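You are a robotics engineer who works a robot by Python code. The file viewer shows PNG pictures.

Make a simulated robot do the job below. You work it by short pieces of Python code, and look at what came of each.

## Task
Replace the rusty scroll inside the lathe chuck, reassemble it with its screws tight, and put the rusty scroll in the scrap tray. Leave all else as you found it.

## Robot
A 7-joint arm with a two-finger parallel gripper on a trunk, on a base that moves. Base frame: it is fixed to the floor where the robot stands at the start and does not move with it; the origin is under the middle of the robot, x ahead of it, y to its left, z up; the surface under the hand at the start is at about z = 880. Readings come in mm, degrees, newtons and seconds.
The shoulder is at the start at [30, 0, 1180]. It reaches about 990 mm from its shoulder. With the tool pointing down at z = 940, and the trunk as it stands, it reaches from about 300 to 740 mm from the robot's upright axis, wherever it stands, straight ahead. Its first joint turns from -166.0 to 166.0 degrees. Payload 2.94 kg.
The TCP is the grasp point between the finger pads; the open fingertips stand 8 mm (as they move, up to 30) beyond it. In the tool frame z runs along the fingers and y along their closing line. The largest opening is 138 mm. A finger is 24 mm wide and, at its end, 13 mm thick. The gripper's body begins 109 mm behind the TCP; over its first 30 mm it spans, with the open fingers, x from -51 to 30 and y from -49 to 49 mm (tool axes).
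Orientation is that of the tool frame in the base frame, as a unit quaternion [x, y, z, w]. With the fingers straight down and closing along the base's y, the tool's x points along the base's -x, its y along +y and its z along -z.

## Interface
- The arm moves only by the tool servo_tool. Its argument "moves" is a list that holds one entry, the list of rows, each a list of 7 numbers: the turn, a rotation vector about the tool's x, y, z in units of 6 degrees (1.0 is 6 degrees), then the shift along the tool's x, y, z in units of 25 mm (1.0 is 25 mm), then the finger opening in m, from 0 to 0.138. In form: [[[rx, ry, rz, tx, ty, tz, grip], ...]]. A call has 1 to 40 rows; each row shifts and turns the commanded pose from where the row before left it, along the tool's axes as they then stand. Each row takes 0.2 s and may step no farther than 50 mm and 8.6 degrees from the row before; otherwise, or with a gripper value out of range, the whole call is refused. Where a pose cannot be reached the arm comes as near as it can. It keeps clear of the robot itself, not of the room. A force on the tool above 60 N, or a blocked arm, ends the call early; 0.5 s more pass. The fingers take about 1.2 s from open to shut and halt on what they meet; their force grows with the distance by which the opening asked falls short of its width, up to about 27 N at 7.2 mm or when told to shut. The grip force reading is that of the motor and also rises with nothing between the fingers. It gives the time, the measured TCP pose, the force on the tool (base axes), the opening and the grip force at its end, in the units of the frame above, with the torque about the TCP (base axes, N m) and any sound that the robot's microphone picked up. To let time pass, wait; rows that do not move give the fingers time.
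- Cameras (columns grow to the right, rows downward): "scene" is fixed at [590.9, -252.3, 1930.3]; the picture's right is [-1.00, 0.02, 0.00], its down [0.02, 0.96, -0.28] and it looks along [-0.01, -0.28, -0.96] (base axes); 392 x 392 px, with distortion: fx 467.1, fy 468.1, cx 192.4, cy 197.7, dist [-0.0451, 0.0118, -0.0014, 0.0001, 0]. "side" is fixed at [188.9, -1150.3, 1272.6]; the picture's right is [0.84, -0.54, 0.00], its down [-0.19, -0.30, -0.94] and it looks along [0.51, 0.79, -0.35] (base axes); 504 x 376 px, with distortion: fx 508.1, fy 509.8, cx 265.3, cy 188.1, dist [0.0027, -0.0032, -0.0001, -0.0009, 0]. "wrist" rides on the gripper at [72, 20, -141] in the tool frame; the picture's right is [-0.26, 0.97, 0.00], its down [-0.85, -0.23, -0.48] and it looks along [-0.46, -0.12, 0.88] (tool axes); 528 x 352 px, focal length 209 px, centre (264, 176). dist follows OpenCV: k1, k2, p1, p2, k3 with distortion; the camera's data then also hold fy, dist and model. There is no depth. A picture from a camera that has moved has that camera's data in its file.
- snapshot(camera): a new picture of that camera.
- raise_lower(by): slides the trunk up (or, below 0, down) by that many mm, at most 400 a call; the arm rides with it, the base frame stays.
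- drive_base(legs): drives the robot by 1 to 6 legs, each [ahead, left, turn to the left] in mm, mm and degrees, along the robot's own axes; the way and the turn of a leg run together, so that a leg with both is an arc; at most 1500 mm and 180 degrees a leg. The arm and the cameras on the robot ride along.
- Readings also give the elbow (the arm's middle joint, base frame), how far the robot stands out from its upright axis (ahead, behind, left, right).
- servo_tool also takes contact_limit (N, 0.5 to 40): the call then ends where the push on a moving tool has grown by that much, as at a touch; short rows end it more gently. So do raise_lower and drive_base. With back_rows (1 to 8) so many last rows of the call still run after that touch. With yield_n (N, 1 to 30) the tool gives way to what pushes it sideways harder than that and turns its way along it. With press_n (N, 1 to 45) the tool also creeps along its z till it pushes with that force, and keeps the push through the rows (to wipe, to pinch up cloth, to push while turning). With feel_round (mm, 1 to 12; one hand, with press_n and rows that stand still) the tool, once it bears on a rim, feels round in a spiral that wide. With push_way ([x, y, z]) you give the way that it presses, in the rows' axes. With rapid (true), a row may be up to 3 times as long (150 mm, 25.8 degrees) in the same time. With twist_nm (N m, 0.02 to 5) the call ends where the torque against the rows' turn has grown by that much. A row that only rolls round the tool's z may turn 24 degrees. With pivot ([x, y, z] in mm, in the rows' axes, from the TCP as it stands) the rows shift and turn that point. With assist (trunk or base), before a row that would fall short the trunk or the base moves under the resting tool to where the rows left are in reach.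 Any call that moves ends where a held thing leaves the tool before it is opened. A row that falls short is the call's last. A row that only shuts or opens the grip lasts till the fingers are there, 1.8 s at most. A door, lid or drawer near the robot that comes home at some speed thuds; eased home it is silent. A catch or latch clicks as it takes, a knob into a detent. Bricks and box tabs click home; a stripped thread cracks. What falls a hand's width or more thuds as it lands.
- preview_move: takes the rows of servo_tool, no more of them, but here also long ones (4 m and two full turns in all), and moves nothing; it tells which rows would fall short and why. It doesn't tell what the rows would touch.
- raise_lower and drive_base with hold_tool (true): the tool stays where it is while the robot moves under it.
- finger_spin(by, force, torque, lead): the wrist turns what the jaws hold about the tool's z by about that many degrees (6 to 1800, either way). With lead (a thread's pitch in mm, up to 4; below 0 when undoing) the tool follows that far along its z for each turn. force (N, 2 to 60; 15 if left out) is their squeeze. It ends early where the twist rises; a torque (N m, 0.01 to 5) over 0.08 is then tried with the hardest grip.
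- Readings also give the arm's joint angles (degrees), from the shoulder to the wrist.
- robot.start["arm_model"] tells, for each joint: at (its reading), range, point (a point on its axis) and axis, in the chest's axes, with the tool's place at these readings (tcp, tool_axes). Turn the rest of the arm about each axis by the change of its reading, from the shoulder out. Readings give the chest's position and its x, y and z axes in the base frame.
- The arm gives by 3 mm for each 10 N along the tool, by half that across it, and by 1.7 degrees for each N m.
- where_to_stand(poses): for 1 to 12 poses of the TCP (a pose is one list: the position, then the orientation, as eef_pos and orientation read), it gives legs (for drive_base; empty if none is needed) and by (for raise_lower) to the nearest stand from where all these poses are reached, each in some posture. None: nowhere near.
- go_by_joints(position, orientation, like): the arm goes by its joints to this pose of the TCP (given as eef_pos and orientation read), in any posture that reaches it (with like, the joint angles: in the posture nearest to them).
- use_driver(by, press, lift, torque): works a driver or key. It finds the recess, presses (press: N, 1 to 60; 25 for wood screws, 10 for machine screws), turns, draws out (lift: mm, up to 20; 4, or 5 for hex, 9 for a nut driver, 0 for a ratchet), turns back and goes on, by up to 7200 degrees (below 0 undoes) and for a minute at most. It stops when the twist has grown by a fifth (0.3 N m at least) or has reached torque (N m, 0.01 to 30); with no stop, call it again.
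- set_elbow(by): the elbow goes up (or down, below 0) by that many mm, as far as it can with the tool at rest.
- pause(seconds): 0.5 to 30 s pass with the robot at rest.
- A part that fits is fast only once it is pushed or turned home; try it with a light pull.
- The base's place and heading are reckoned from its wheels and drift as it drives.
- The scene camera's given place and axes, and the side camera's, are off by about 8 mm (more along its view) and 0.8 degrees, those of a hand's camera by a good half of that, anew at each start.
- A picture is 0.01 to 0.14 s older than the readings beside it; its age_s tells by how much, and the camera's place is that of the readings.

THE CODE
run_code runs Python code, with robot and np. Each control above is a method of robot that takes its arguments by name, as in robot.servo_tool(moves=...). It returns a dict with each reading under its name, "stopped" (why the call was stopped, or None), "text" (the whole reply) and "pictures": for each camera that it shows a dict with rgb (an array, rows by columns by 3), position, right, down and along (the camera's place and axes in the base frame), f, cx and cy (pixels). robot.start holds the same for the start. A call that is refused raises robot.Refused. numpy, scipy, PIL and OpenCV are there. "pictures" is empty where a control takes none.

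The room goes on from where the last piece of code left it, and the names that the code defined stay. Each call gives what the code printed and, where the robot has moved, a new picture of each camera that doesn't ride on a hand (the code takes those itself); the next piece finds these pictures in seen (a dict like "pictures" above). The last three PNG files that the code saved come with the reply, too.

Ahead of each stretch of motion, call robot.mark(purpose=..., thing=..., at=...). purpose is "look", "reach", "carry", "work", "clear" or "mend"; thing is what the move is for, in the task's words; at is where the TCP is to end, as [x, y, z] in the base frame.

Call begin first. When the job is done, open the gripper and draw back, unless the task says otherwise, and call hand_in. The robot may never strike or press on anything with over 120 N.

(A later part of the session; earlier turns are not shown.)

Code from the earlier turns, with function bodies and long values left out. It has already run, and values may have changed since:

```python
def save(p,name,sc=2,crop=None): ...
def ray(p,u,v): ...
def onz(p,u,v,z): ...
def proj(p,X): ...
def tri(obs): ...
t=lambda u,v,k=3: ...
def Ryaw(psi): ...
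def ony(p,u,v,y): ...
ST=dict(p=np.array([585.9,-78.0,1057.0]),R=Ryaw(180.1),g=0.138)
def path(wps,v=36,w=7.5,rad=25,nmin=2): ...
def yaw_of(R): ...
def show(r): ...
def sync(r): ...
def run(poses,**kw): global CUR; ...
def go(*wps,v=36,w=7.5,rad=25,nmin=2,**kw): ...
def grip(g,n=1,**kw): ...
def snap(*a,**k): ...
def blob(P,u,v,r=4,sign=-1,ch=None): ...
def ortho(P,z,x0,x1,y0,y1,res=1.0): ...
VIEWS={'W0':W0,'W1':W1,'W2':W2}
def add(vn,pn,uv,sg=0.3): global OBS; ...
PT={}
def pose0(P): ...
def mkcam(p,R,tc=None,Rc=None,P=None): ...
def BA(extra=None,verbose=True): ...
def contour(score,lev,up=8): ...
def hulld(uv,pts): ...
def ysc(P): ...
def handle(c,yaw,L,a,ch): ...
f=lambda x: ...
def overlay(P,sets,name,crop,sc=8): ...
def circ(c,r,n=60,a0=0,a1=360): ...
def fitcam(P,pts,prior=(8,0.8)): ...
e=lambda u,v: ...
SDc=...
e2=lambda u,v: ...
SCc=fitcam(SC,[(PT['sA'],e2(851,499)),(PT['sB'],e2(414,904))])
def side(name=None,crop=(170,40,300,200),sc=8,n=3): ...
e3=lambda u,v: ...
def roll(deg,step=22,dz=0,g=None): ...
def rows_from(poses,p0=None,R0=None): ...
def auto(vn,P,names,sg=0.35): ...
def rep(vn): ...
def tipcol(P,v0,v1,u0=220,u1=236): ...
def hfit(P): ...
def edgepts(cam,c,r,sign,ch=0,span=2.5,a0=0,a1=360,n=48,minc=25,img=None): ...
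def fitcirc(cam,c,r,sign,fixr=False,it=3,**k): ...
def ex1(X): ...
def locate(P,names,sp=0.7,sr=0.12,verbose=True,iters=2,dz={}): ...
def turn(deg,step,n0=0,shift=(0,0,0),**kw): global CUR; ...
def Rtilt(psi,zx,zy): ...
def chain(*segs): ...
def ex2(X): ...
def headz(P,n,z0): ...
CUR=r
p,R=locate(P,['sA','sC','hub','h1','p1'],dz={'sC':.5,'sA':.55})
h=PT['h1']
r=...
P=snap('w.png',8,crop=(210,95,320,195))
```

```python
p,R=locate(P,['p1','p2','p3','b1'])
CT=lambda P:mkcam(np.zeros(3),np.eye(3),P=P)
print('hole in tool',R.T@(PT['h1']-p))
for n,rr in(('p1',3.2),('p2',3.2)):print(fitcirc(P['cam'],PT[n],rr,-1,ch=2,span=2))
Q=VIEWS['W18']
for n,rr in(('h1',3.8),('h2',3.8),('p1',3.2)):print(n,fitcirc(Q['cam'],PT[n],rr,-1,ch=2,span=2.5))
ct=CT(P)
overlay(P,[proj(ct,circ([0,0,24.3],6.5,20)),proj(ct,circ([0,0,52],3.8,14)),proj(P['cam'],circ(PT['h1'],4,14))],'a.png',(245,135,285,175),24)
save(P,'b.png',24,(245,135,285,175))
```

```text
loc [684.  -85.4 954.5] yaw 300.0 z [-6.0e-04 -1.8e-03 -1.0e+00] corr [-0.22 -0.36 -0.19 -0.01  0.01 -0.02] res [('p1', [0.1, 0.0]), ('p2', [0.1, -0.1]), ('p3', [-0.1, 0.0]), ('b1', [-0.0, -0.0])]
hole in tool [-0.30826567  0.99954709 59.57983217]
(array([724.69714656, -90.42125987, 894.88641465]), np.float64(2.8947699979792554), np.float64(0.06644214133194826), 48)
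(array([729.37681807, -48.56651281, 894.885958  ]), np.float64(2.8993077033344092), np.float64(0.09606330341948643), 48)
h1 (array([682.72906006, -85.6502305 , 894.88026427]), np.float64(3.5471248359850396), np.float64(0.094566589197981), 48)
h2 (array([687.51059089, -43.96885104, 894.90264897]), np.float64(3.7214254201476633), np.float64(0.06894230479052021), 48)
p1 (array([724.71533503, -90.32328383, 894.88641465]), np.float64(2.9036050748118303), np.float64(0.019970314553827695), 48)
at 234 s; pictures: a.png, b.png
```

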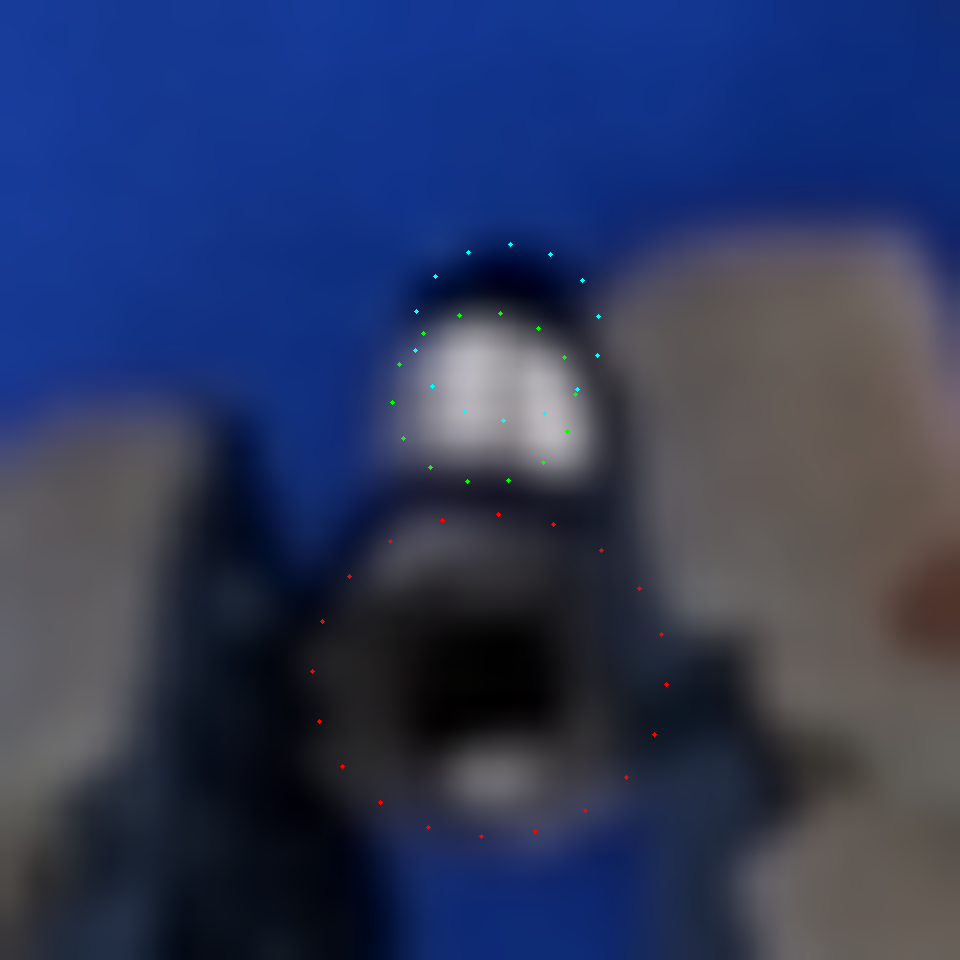

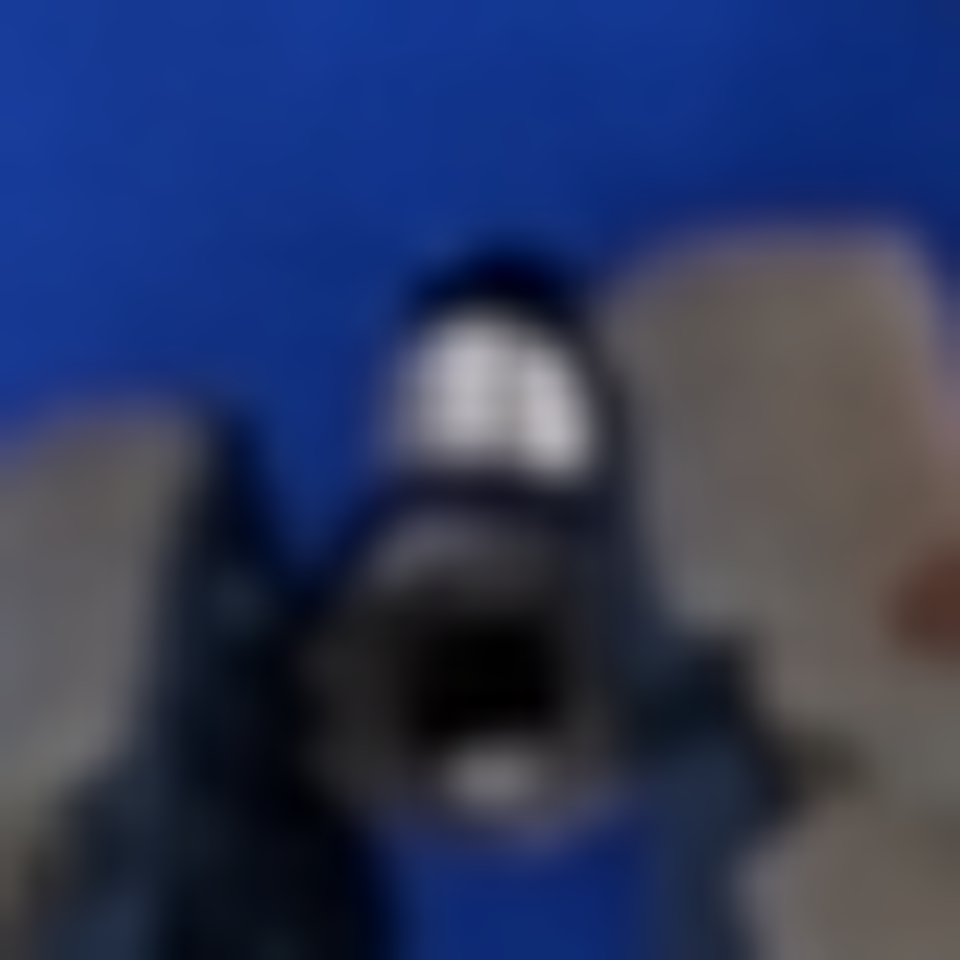

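```python
ST['p'],ST['R']=p,R
def lower(xy,z0,z1,dz=2.0,R=None,g=None,**kw):
    R=ST['R'] if R is None else R;g=ST['g'] if g is None else g/1000
    zs=np.linspace(z0,z1,max(2,int(np.ceil(abs(z0-z1)/dz))+1))
    return run([(np.array([xy[0],xy[1],z]),R,g) for z in zs],**kw)
r=lower(PT['h1'][:2],952,924,dz=2.5,contact_limit=4)
P=snap('w.png',8,crop=(210,95,320,195));p,R=locate(P,['p1','p2','p3','b1']);print('hole in tool',R.T@(PT['h1']-p))
```

```text
t 237.1 pos [681.5, -86.4, 935.5] d [-1.4 -0.7 11.5] yaw 300.0 z [ 0.001 -0.003 -1.   ] F [-0.6, 0.7, 0.9] T [0.02, -0.01, -0.03] w 11.4 gf 27.1 j [12.8, 39.4, 29.0, 103.6, -26.5, 43.9, -89.9] stop stopped in row 11: the force on the tool changed by as much as was asked; the commanded pose now lies on the row's line, as far along as the tool got
   >> joints allow a turn about the tool's z of: [330.0, -110.0]
   >> stopped in row 11: the force on the tool changed by as much as was asked; the commanded pose now lies on the row's line, as far along as the tool got
pic 25 [ 701.  -158.5 1075.9] [681.5 -86.4 935.5]
loc [681.4 -86.5 935. ] yaw 300.1 z [ 6.0e-04 -2.8e-03 -1.0e+00] corr [-0.54 -0.05 -0.13 -0.    0.01  0.03] res [('p1', [0.1, 0.0]), ('p2', [0.1, 0.1]), ('p3', [0.0, -0.0]), ('b1', [-0.1, -0.1])]
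hole in tool [-3.16537811e-02 -1.75034136e+00  4.00826578e+01]
at 237 s; pictures: scene, side, w.png
```

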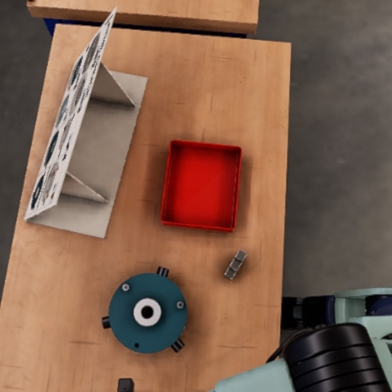

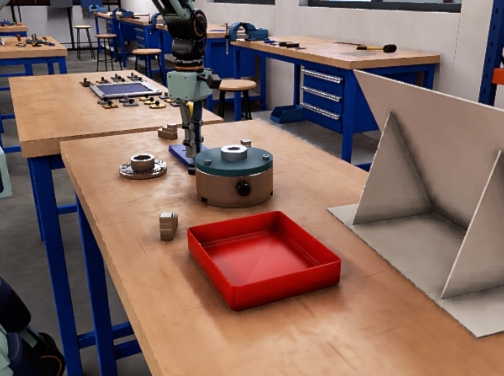

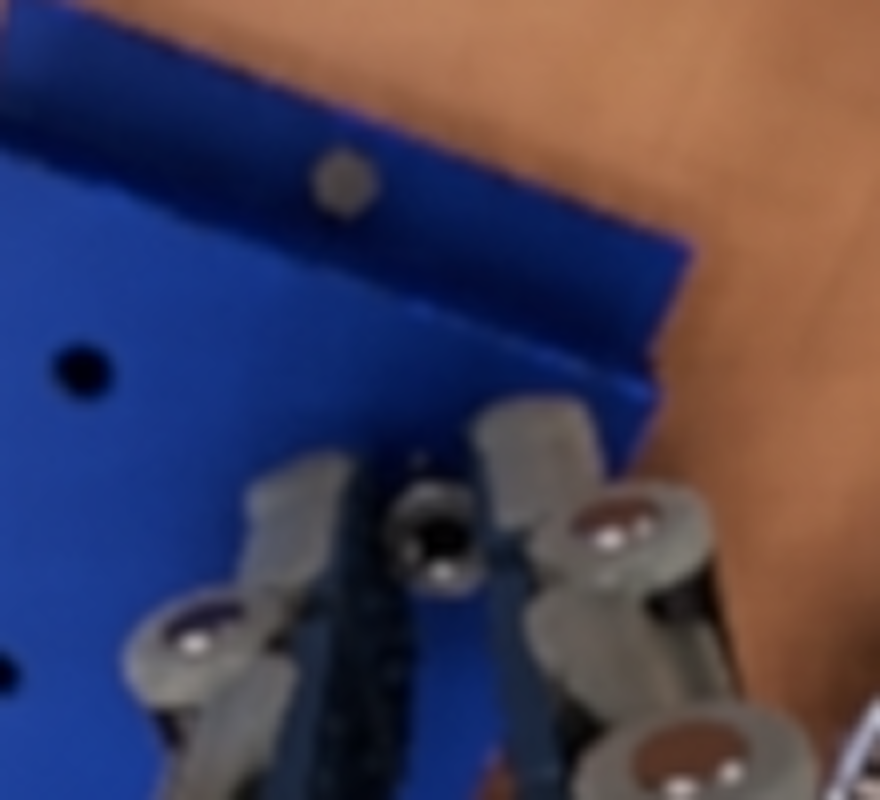

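```python
robot.mark(purpose="clear",thing="cover screw 1",at=[682,-86,975])
ST['p'],ST['R']=p,R
r=grip(23)
A=PT['sA']
robot.mark(purpose="reach",thing="cover screw 3",at=[610.5,-304,990])
r=go(([*p[:2],985],290,None),([660,-150,1025],240,None),([*A[:2],1030],160,None),([*A[:2],1002],150,None),v=30,w=8,rad=15)
P=snap('w.png',3);p,R=locate(P,['sA','sC','hub'],dz={'sC':.5,'sA':.55});print(R.T@(A-p))
S=side('a.png',(165,110,245,180),10)
```

```text
t 237.7 pos [681.3, -86.5, 935.3] d [-0.1  0.   0.3] yaw 300.0 z [ 0.001 -0.003 -1.   ] F [0.2, 0.6, -0.8] T [0.01, 0.03, -0.03] w 22.6 gf 0.0 j [12.8, 39.4, 29.0, 103.6, -26.5, 43.9, -89.9] stop None
   >> mean force: [0.54, -0.22, 0.37]
   >> joints allow a turn about the tool's z of: [330.0, -110.0]
t 242.4 pos [611.3, -301.3, 1000.4] d [ 0.8  2.7 -1.6] yaw 149.7 z [-0.001  0.004 -1.   ] F [0.0, 0.5, 0.9] T [0.03, -0.01, 0.02] w 22.6 gf 0.0 j [16.3, 22.2, -2.6, 113.4, 1.7, 44.5, 10.5] stop None
   >> joints allow a turn about the tool's z of: [210.0, -240.0]
pic 26 [ 557.9 -249.  1141.4] [ 611.3 -301.3 1000.4]
loc [ 610.3 -301.4 1000.5] yaw 149.8 z [-4.0e-04  3.7e-03 -1.0e+00] corr [-0.29  0.23  0.24 -0.02 -0.02  0.08] res [('sA', [-0.2, 0.1]), ('sC', [0.2, 0.2]), ('hub', [0.0, -0.3])]
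[-1.55573861 -2.31142425 35.79254398]
at 242 s; pictures: scene, side, w.png, a.png
```

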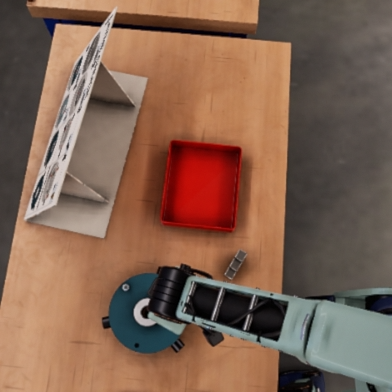

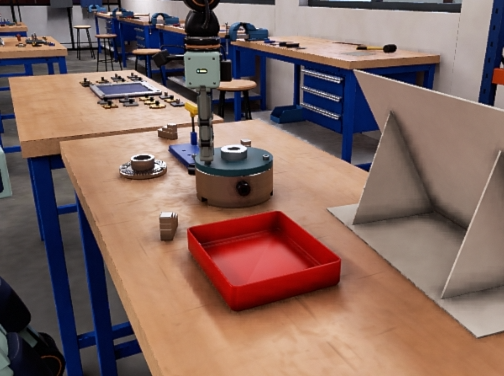

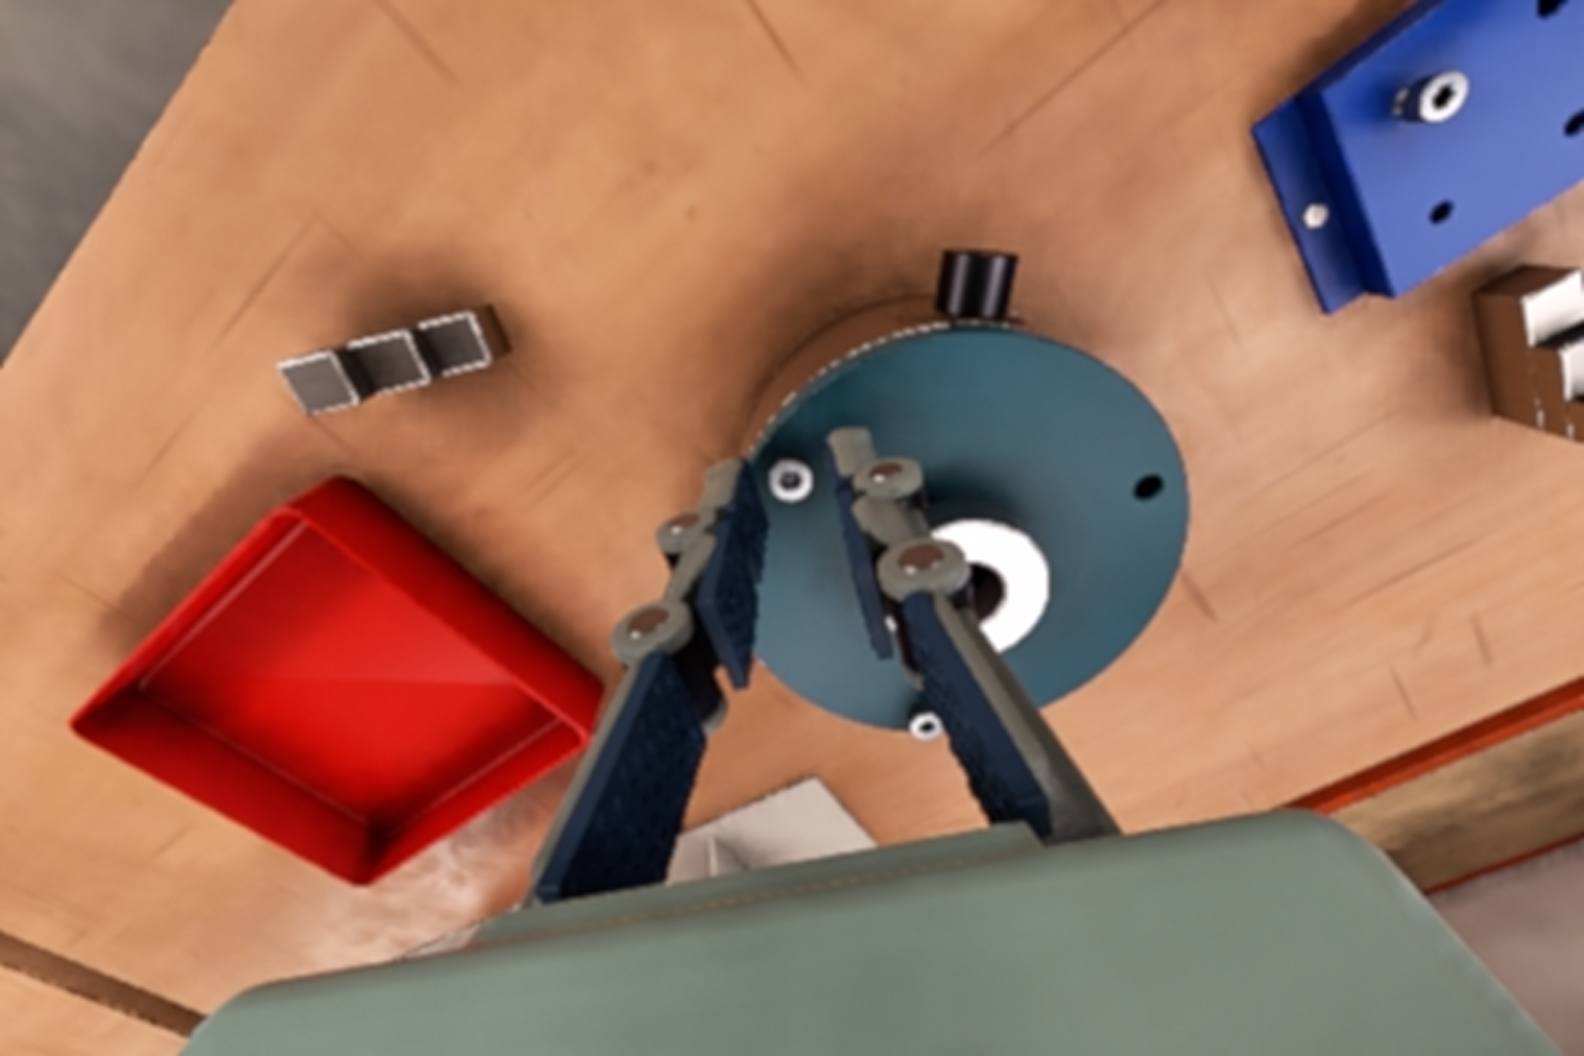

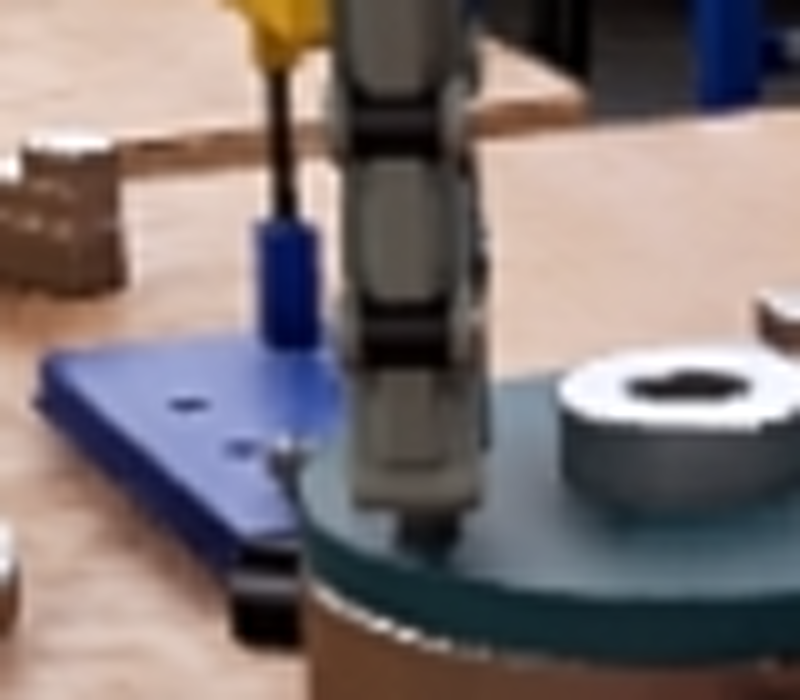

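```python
ST['p']=ST['p']+[0.2,0.8,-0.2]
r=go(([*A[:2],990.5],150,21),v=3.5)
P=snap('w.png',8,crop=(210,115,320,215));p,R=locate(P,['sA','sC','hub'],dz={'sC':.5,'sA':.55});print(R.T@(A-p))
```

```text
t 243.8 pos [611.1, -303.8, 989.1] d [ 0.6  0.2 -1.4] yaw 149.7 z [-0.001  0.004 -1.   ] F [0.4, 0.0, 0.2] T [-0.04, 0.0, -0.05] w 20.6 gf 0.1 j [16.5, 23.5, -2.5, 113.7, 1.8, 43.1, 10.1] stop None
   >> joints allow a turn about the tool's z of: [210.0, -240.0]
pic 27 [ 558.6 -252.  1131.5] [ 611.1 -303.8  989.1]
loc [ 610.4 -302.9  990.2] yaw 149.9 z [-0.0013  0.005  -1.    ] corr [-0.34  1.34  0.58 -0.03 -0.05  0.14] res [('sA', [-0.5, 0.0]), ('sC', [0.3, 0.4]), ('hub', [0.2, -0.7])]
[-0.69925787 -1.04258474 25.45842924]
at 244 s; pictures: scene, side, w.png
```

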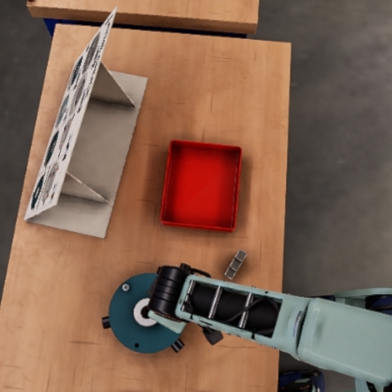

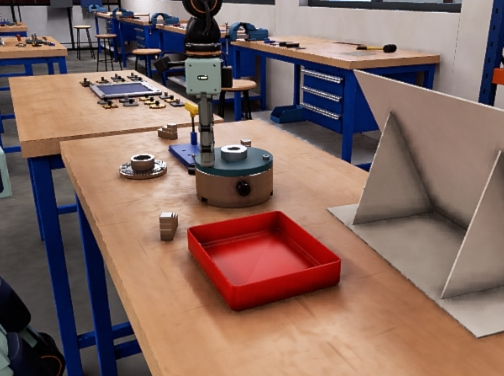

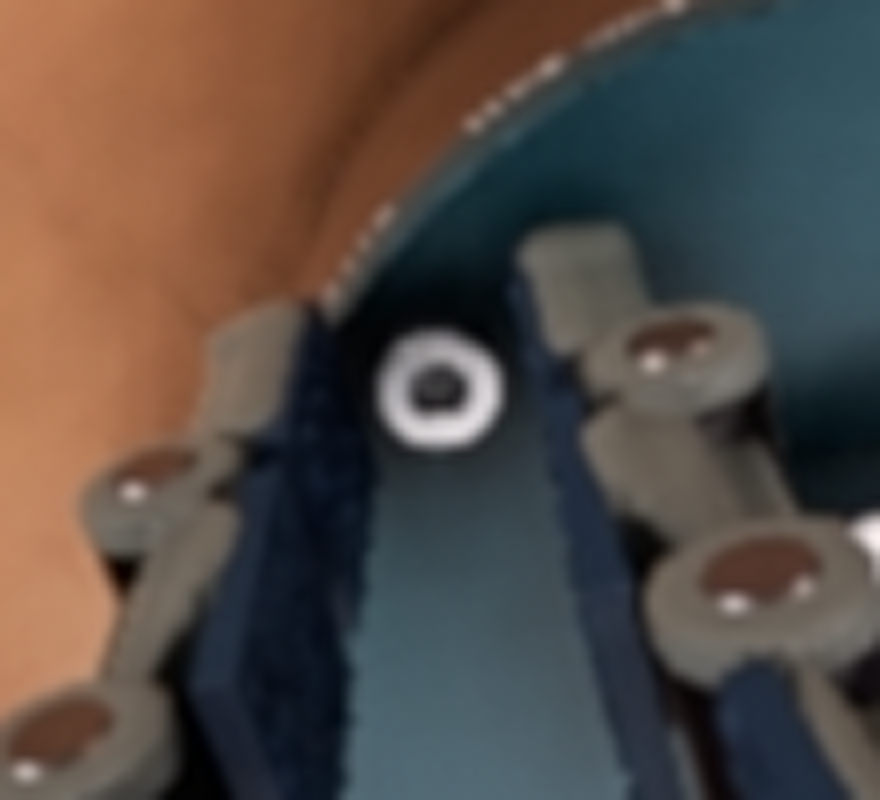

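```python
robot.mark(purpose="work",thing="cover screw 3",at=[610.5,-304,999])
def spinout():
    global CUR
    for i in range(3):
        r=robot.finger_spin(by=-1800,force=15,lead=-1.2);CUR=r;show(r);sync(r)
        if r['stopped']:break
    ST['g']=0.0 if r['grip_force']>5 else r['width']/1000
    return r
r=spinout()
P=snap('w.png',8,crop=(210,115,320,215));S=side('a.png',(185,125,235,175),16)
```

```text
t 311.9 pos [611.3, -305.5, 995.2] d [ 0.8 -1.5  4.7] yaw 11.0 z [-0.009 -0.007 -1.   ] F [-1.4, -0.3, -0.2] T [0.01, 0.02, 0.0] w 20.6 gf 0.0 j [66.3, 39.0, 62.4, 113.0, -43.0, 55.8, -173.2] stop None
   >> mean force: [0.11, 0.05, 0.0]
   >> fingers rolled: -1120.0
   >> strokes: 7
t 338.2 pos [609.8, -304.7, 1000.6] d [-1.5  0.8  5.4] yaw 1.5 z [-0.01  -0.004 -1.   ] F [0.3, 0.4, 0.1] T [-0.02, -0.01, -0.02] w 11.7 gf 26.8 j [65.5, 36.9, 60.5, 112.7, -39.9, 55.3, -166.1] stop it has come off its thread and is still held
   >> fingers rolled: -350.0
   >> strokes: 3
   >> stopped: it has come off its thread and is still held
pic 28 [ 686.6 -322.4 1140.7] [ 609.8 -304.7 1000.6]
at 338 s; pictures: scene, side, w.png, a.png
```

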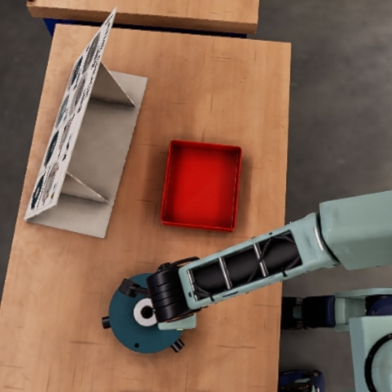

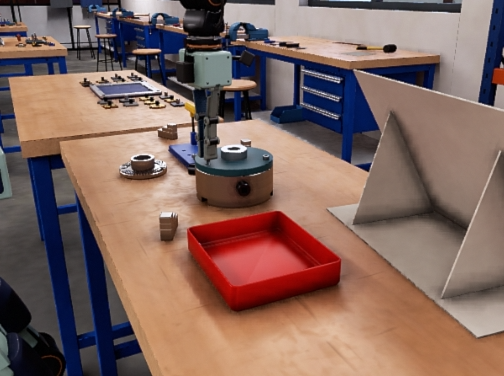

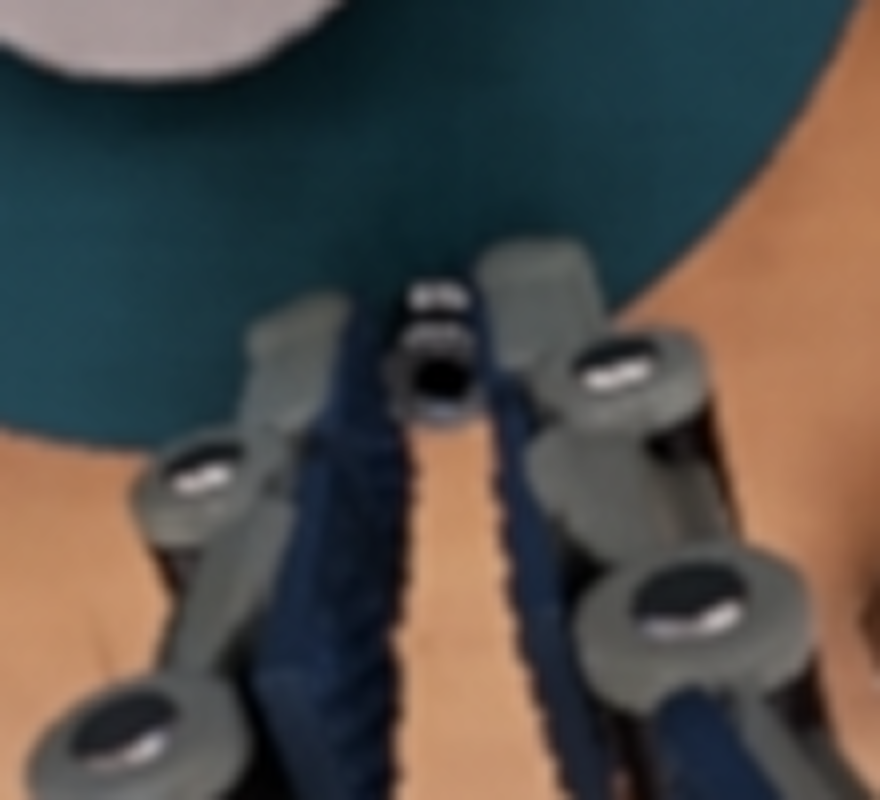

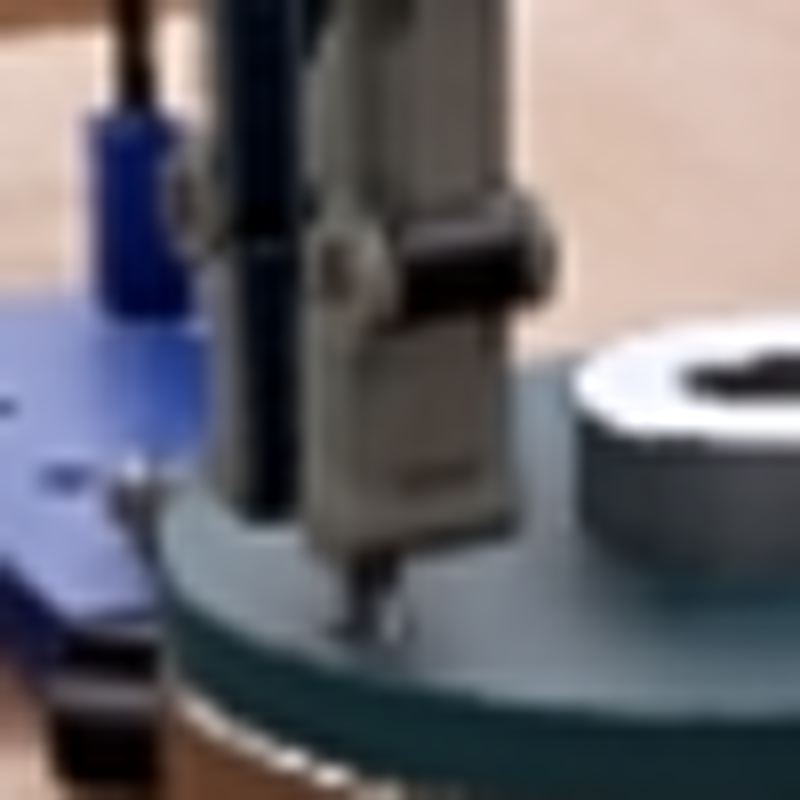

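```python
p,R=locate(P,['sC','hub'],dz={'sC':.5})
ST['p'],ST['R'],ST['g']=p,R,0.0
h=PT['h2']
robot.mark(purpose="carry",thing="cover screw 3",at=[*h[:2].round(1),937])
r=go(([*p[:2],1045],None,None),([680,-80,1030],315,None),([*h[:2],990],300,None),([*h[:2],958],300,None),v=26,w=8,rad=12)
P=snap('b.png',3);p,R=locate(P,['p1','p2','p3','b1']);print('hole in tool',R.T@(h-p))
def screwview(P,h,zh=24.3,name='a.png'):
    ct=CT(P)
    overlay(P,[proj(ct,circ([0,0,zh],6.5,20)),proj(ct,circ([0,0,zh+27.7],3.8,14)),proj(P['cam'],circ(h,4,14))],name,(245,135,285,175),24)
screwview(P,h,27)
```

```text
loc [ 611.2 -305.2 1000.6] yaw 1.5 z [-0.01   -0.0043 -0.9999] corr [ 0.   -0.39  0.11 -0.01 -0.01 -0.02] res [('sC', [0.0, -0.0]), ('hub', [0.0, 0.0])]
t 341.9 pos [686.0, -43.1, 958.2] d [-1.6  0.9  0.2] yaw 299.9 z [ 0. -0. -1.] F [0.3, 0.1, -0.2] T [-0.01, 0.02, 0.0] w 11.7 gf 27.3 j [17.8, 43.3, 43.9, 99.9, -36.9, 52.3, -78.0] stop None
   >> joints allow a turn about the tool's z of: [320.0, -110.0]
pic 29 [ 707.3 -115.6 1098.4] [686.  -43.1 958.2]
loc [686.6 -42.6 957.4] yaw 300.0 z [-8.e-04  3.e-04 -1.e+00] corr [-0.67  0.57 -0.39  0.02  0.02  0.05] res [('p1', [0.1, -0.0]), ('p2', [0.2, 0.1]), ('p3', [0.1, -0.1]), ('b1', [-0.3, 0.0])]
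hole in tool [ 1.74004459 -0.18682234 62.51232967]
at 342 s; pictures: scene, side, b.png, a.png
```

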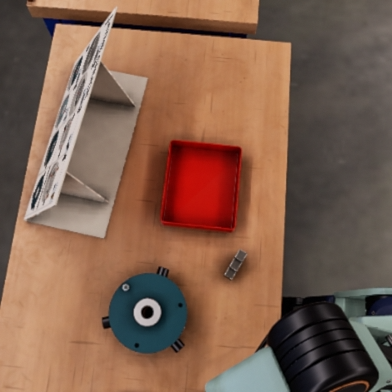

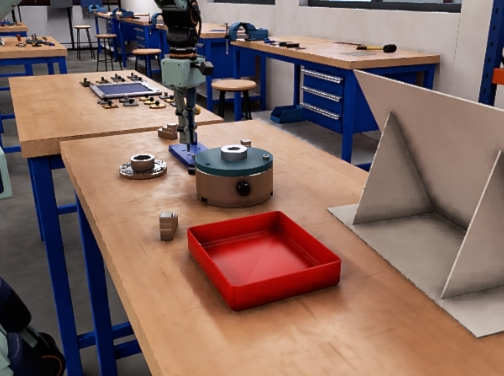

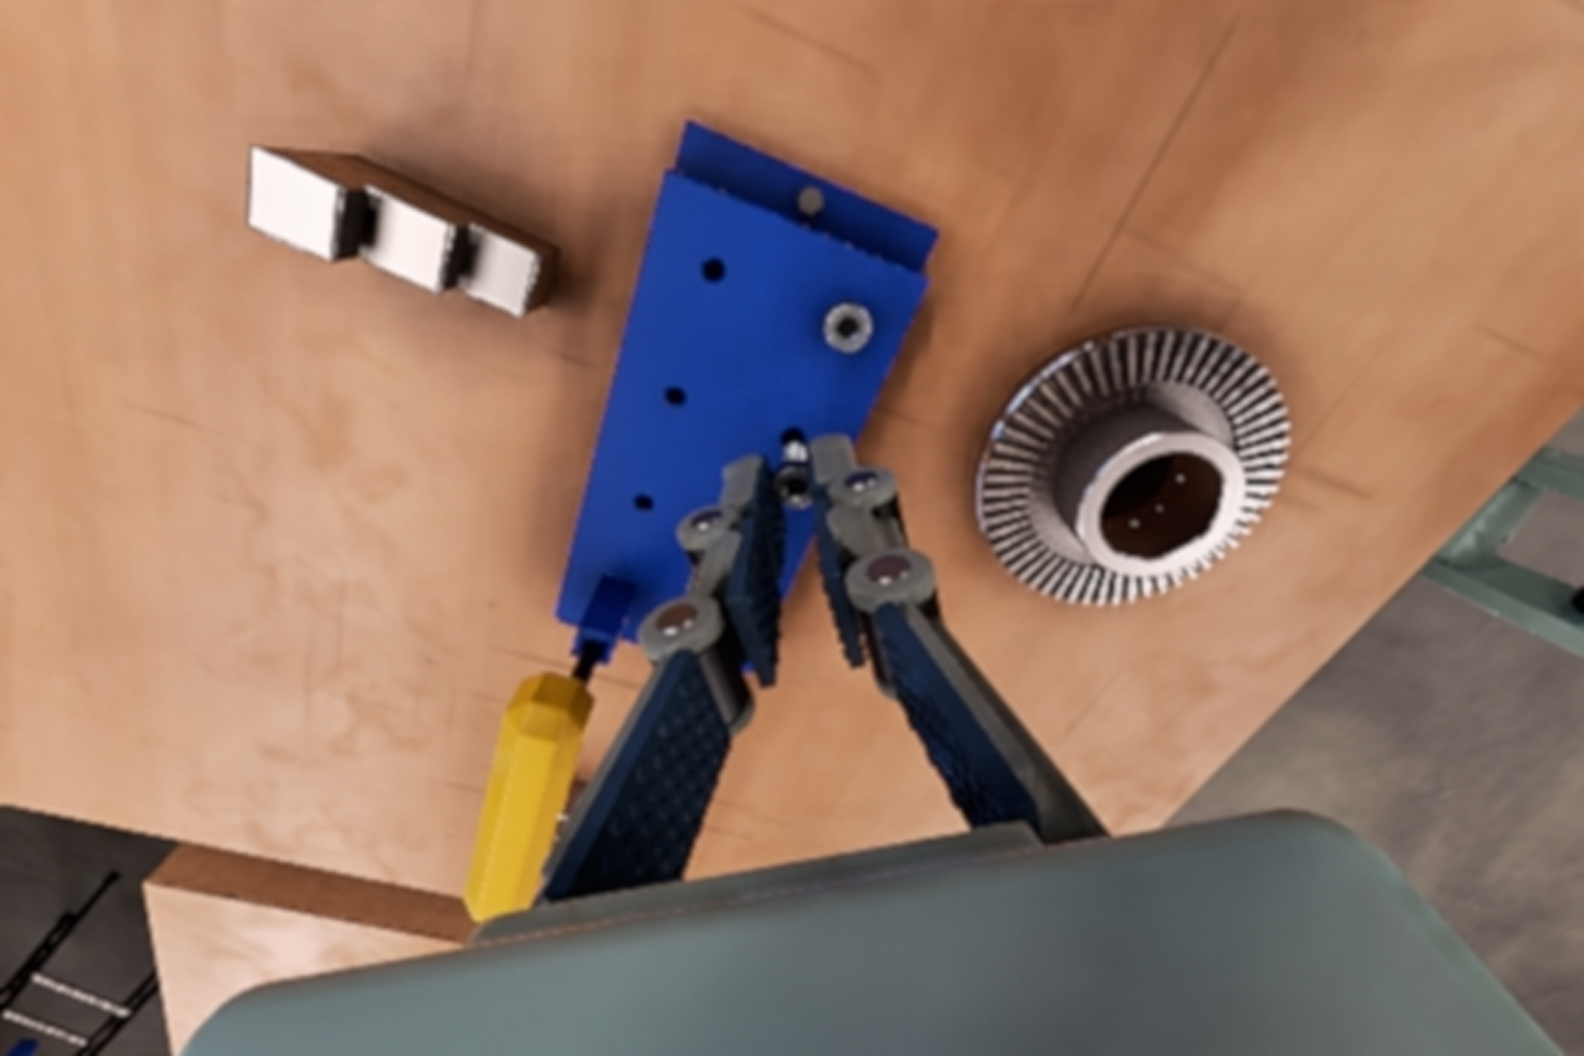

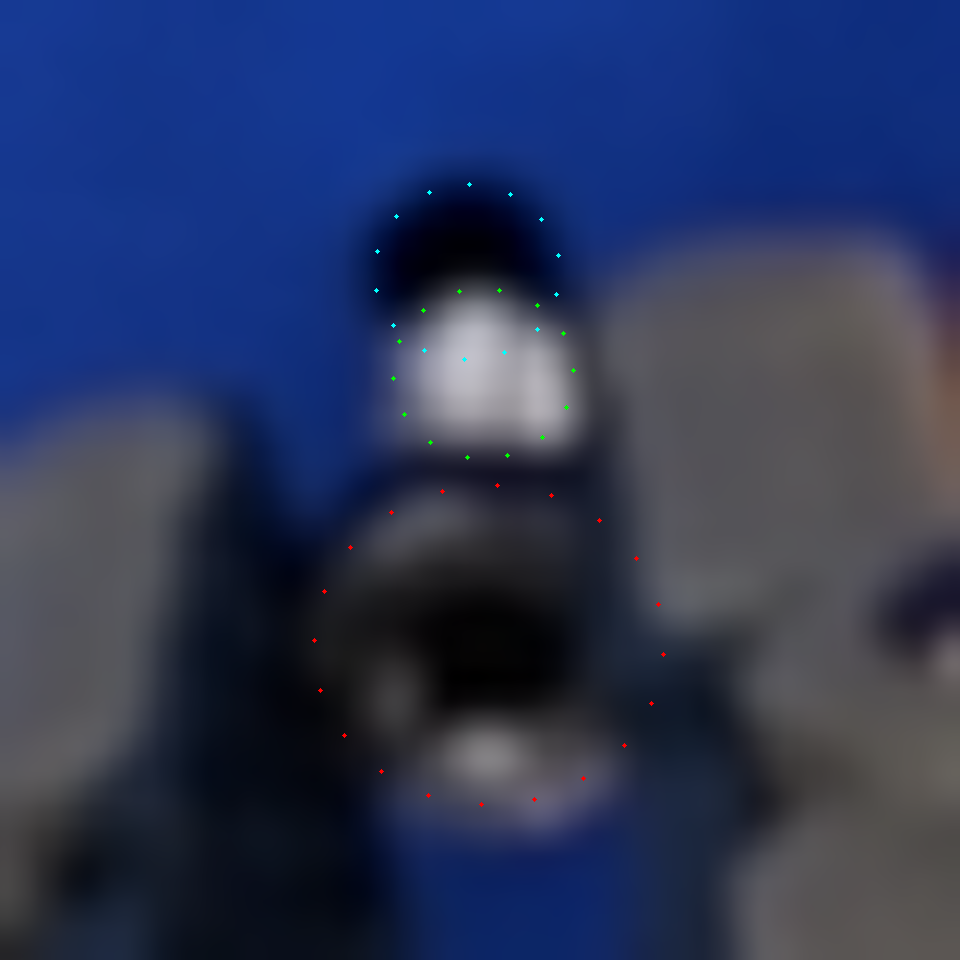

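```python
ST['p']=ST['p']+0.4*(p-ST['p'])
r=lower(h[:2],955,930,dz=2.5,contact_limit=3.5)
P=snap('w.png',8,crop=(210,95,320,195));p,R=locate(P,['p1','p2','p3','b1']);print('hole in tool',R.T@(h-p))
```

```text
t 344.6 pos [686.6, -43.9, 935.2] d [-1.   0.1  5.2] yaw 299.9 z [-0.003 -0.001 -1.   ] F [0.1, -0.1, 1.2] T [-0.04, -0.01, -0.02] w 11.7 gf 26.9 j [16.8, 45.4, 42.1, 100.4, -38.6, 49.8, -77.1] stop stopped in row 11: the force on the tool changed by as much as was asked; the commanded pose now lies on the row's line, as far along as the tool got
   >> joints allow a turn about the tool's z of: [320.0, -110.0]
   >> stopped in row 11: the force on the tool changed by as much as was asked; the commanded pose now lies on the row's line, as far along as the tool got
pic 30 [ 707.5 -117.6 1075.1] [686.6 -43.9 935.2]
loc [686.7 -44.5 934.2] yaw 300.0 z [-2.8e-03 -1.0e-04 -1.0e+00] corr [-0.79  0.08 -0.48  0.01  0.01  0.05] res [('p1', [0.1, -0.0]), ('p2', [0.2, -0.0]), ('p3', [0.1, 0.0]), ('b1', [-0.4, -0.0])]
hole in tool [ 3.75982329e-02 -1.10756389e+00  3.92746045e+01]
at 345 s; pictures: scene, side, w.png
```

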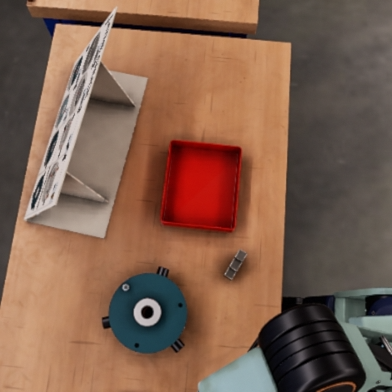

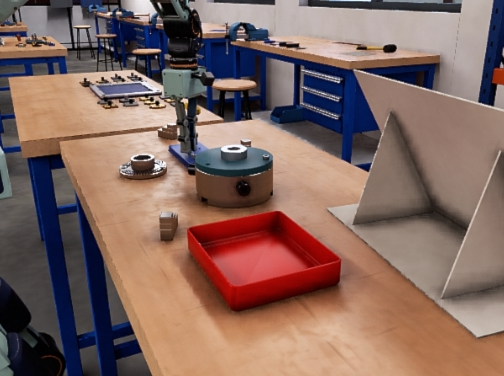

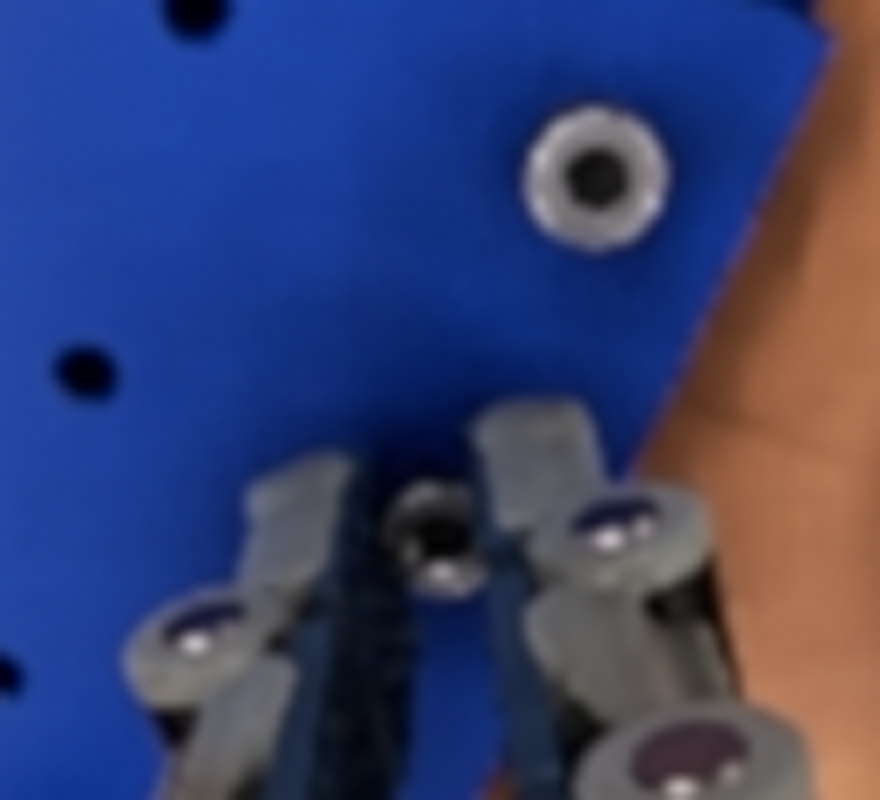

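```python
print('sign corner',tri([(SCc,*t(168,612)),(SDc,*t(1060,209))]))
robot.mark(purpose="clear",thing="cover screw 3",at=[687.6,-44,985])
ST['p'],ST['R']=np.array([687.3,-44.1,934.5]),Ryaw(300)
r=grip(23)
C=PT['sC']
robot.mark(purpose="reach",thing="cover screw 2",at=[721.2,-341.4,990])
r=go(([687.3,-44.1,985],292,None),([700,-130,1028],245,None),([*C[:2],1030],160,None),([*C[:2],1002],150,None),v=30,w=8,rad=15)
P=snap();p,R=locate(P,['sC','hub'],dz={'sC':.5});print(R.T@(C-p))
ST['p']=ST['p']+0.4*(p-ST['p'])
r=go(([*C[:2],990.2],150,21),v=3.5)
P=snap('w.png',8,crop=(210,115,320,215));p,R=locate(P,['sC','hub'],dz={'sC':.5});print(R.T@(C-p))
```

```text
sign corner (array([ 823.2, -470.9, 1143.9]), [1.2, 1.2])
t 345.2 pos [687.2, -42.8, 935.0] d [-0.1  1.3  0.5] yaw 299.9 z [-0.003 -0.001 -1.   ] F [-0.6, 0.1, 0.5] T [-0.04, -0.01, 0.02] w 23.0 gf 0.1 j [16.6, 45.5, 42.0, 100.1, -38.6, 50.0, -77.1] stop None
   >> mean force: [0.09, -0.14, 0.22]
   >> joints allow a turn about the tool's z of: [320.0, -110.0]
t 349.8 pos [721.0, -341.2, 1000.4] d [-0.2  0.2 -1.6] yaw 149.7 z [-0.007 -0.002 -1.   ] F [-0.1, -0.5, 0.3] T [0.02, 0.01, -0.01] w 23.0 gf 0.0 j [25.4, 38.1, 10.3, 86.5, -7.9, 56.5, 17.4] stop None
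   >> joints allow a turn about the tool's z of: [200.0, -220.0]
pic 31 [ 670.3 -287.7 1142.5] [ 721.  -341.2 1000.4]
loc [ 721.6 -340.5 1000.4] yaw 149.7 z [-0.0077 -0.0018 -1.    ] corr [ 0.39  0.9  -0.36  0.01 -0.   -0.03] res [('sC', [0.0, -0.2]), ('hub', [0.1, 0.1])]
[-0.34288639 -0.83068588 35.73104744]
t 351.3 pos [720.3, -340.3, 990.7] d [-0.9  1.1  0.5] yaw 149.9 z [-0.007 -0.002 -1.   ] F [-0.2, -0.3, 0.3] T [0.01, 0.0, -0.02] w 21.0 gf 0.0 j [25.3, 38.7, 10.1, 87.2, -8.0, 55.1, 17.4] stop None
   >> joints allow a turn about the tool's z of: [200.0, -220.0]
pic 32 [ 669.4 -287.3 1131.7] [ 720.3 -340.3  990.7]
loc [ 720.9 -340.3  990.4] yaw 149.8 z [-0.0069 -0.0019 -1.    ] corr [ 0.41  0.37 -0.21  0.01  0.   -0.03] res [('sC', [-0.0, -0.1]), ('hub', [0.1, 0.1])]
[-0.93669201 -0.69849882 25.64270108]
at 351 s; pictures: scene, side, w.png
```

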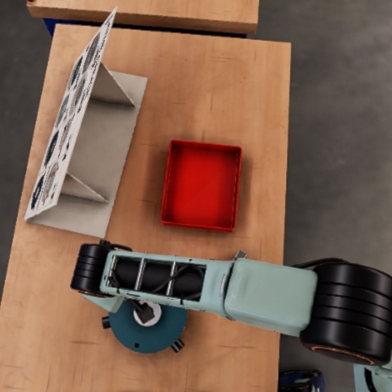

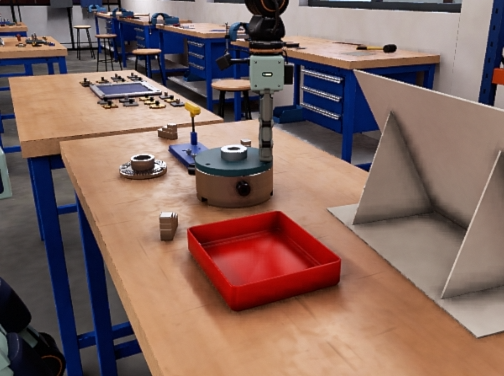

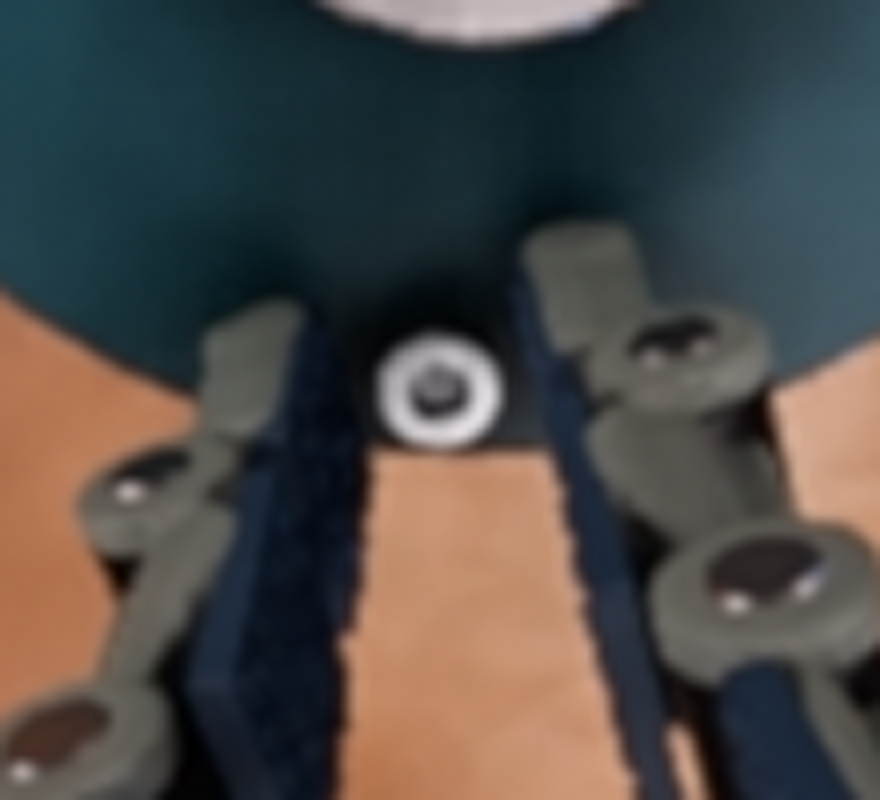

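```python
robot.mark(purpose="work",thing="cover screw 2",at=[721.2,-341.4,999])
def spinout(lead=-1.0):
    global CUR
    for i in range(3):
        r=robot.finger_spin(by=-1800,force=15,lead=lead);CUR=r;show(r);sync(r)
        if r['stopped']:break
    ST['g']=0.0 if r['grip_force']>5 else r['width']/1000
    return r
r=spinout()
P=snap('w.png',8,crop=(210,115,320,215));S=side('a.png',(240,120,290,175),14)
```

```text
t 420.3 pos [721.3, -341.3, 995.7] d [0.1 0.1 5.5] yaw 350.6 z [-0.012  0.001 -1.   ] F [0.1, -0.7, -0.3] T [-0.03, 0.0, 0.01] w 20.8 gf 0.0 j [44.5, 44.7, 39.8, 86.3, -31.0, 61.2, -167.8] stop None
   >> mean force: [-0.01, -0.1, 0.07]
   >> fingers rolled: -1100.0
   >> strokes: 7
t 446.4 pos [721.0, -340.6, 1001.5] d [-0.3  0.7  5.8] yaw 350.5 z [-0.02   0.002 -1.   ] F [0.1, -0.6, 0.9] T [0.0, 0.0, 0.0] w 11.6 gf 27.0 j [43.4, 43.9, 38.2, 85.8, -29.4, 61.8, -168.8] stop it has come off its thread and is still held
   >> fingers rolled: -360.0
   >> strokes: 3
   >> stopped: it has come off its thread and is still held
pic 33 [ 791.  -373.3 1139.8] [ 721.  -340.6 1001.5]
at 446 s; pictures: scene, side, w.png, a.png
```

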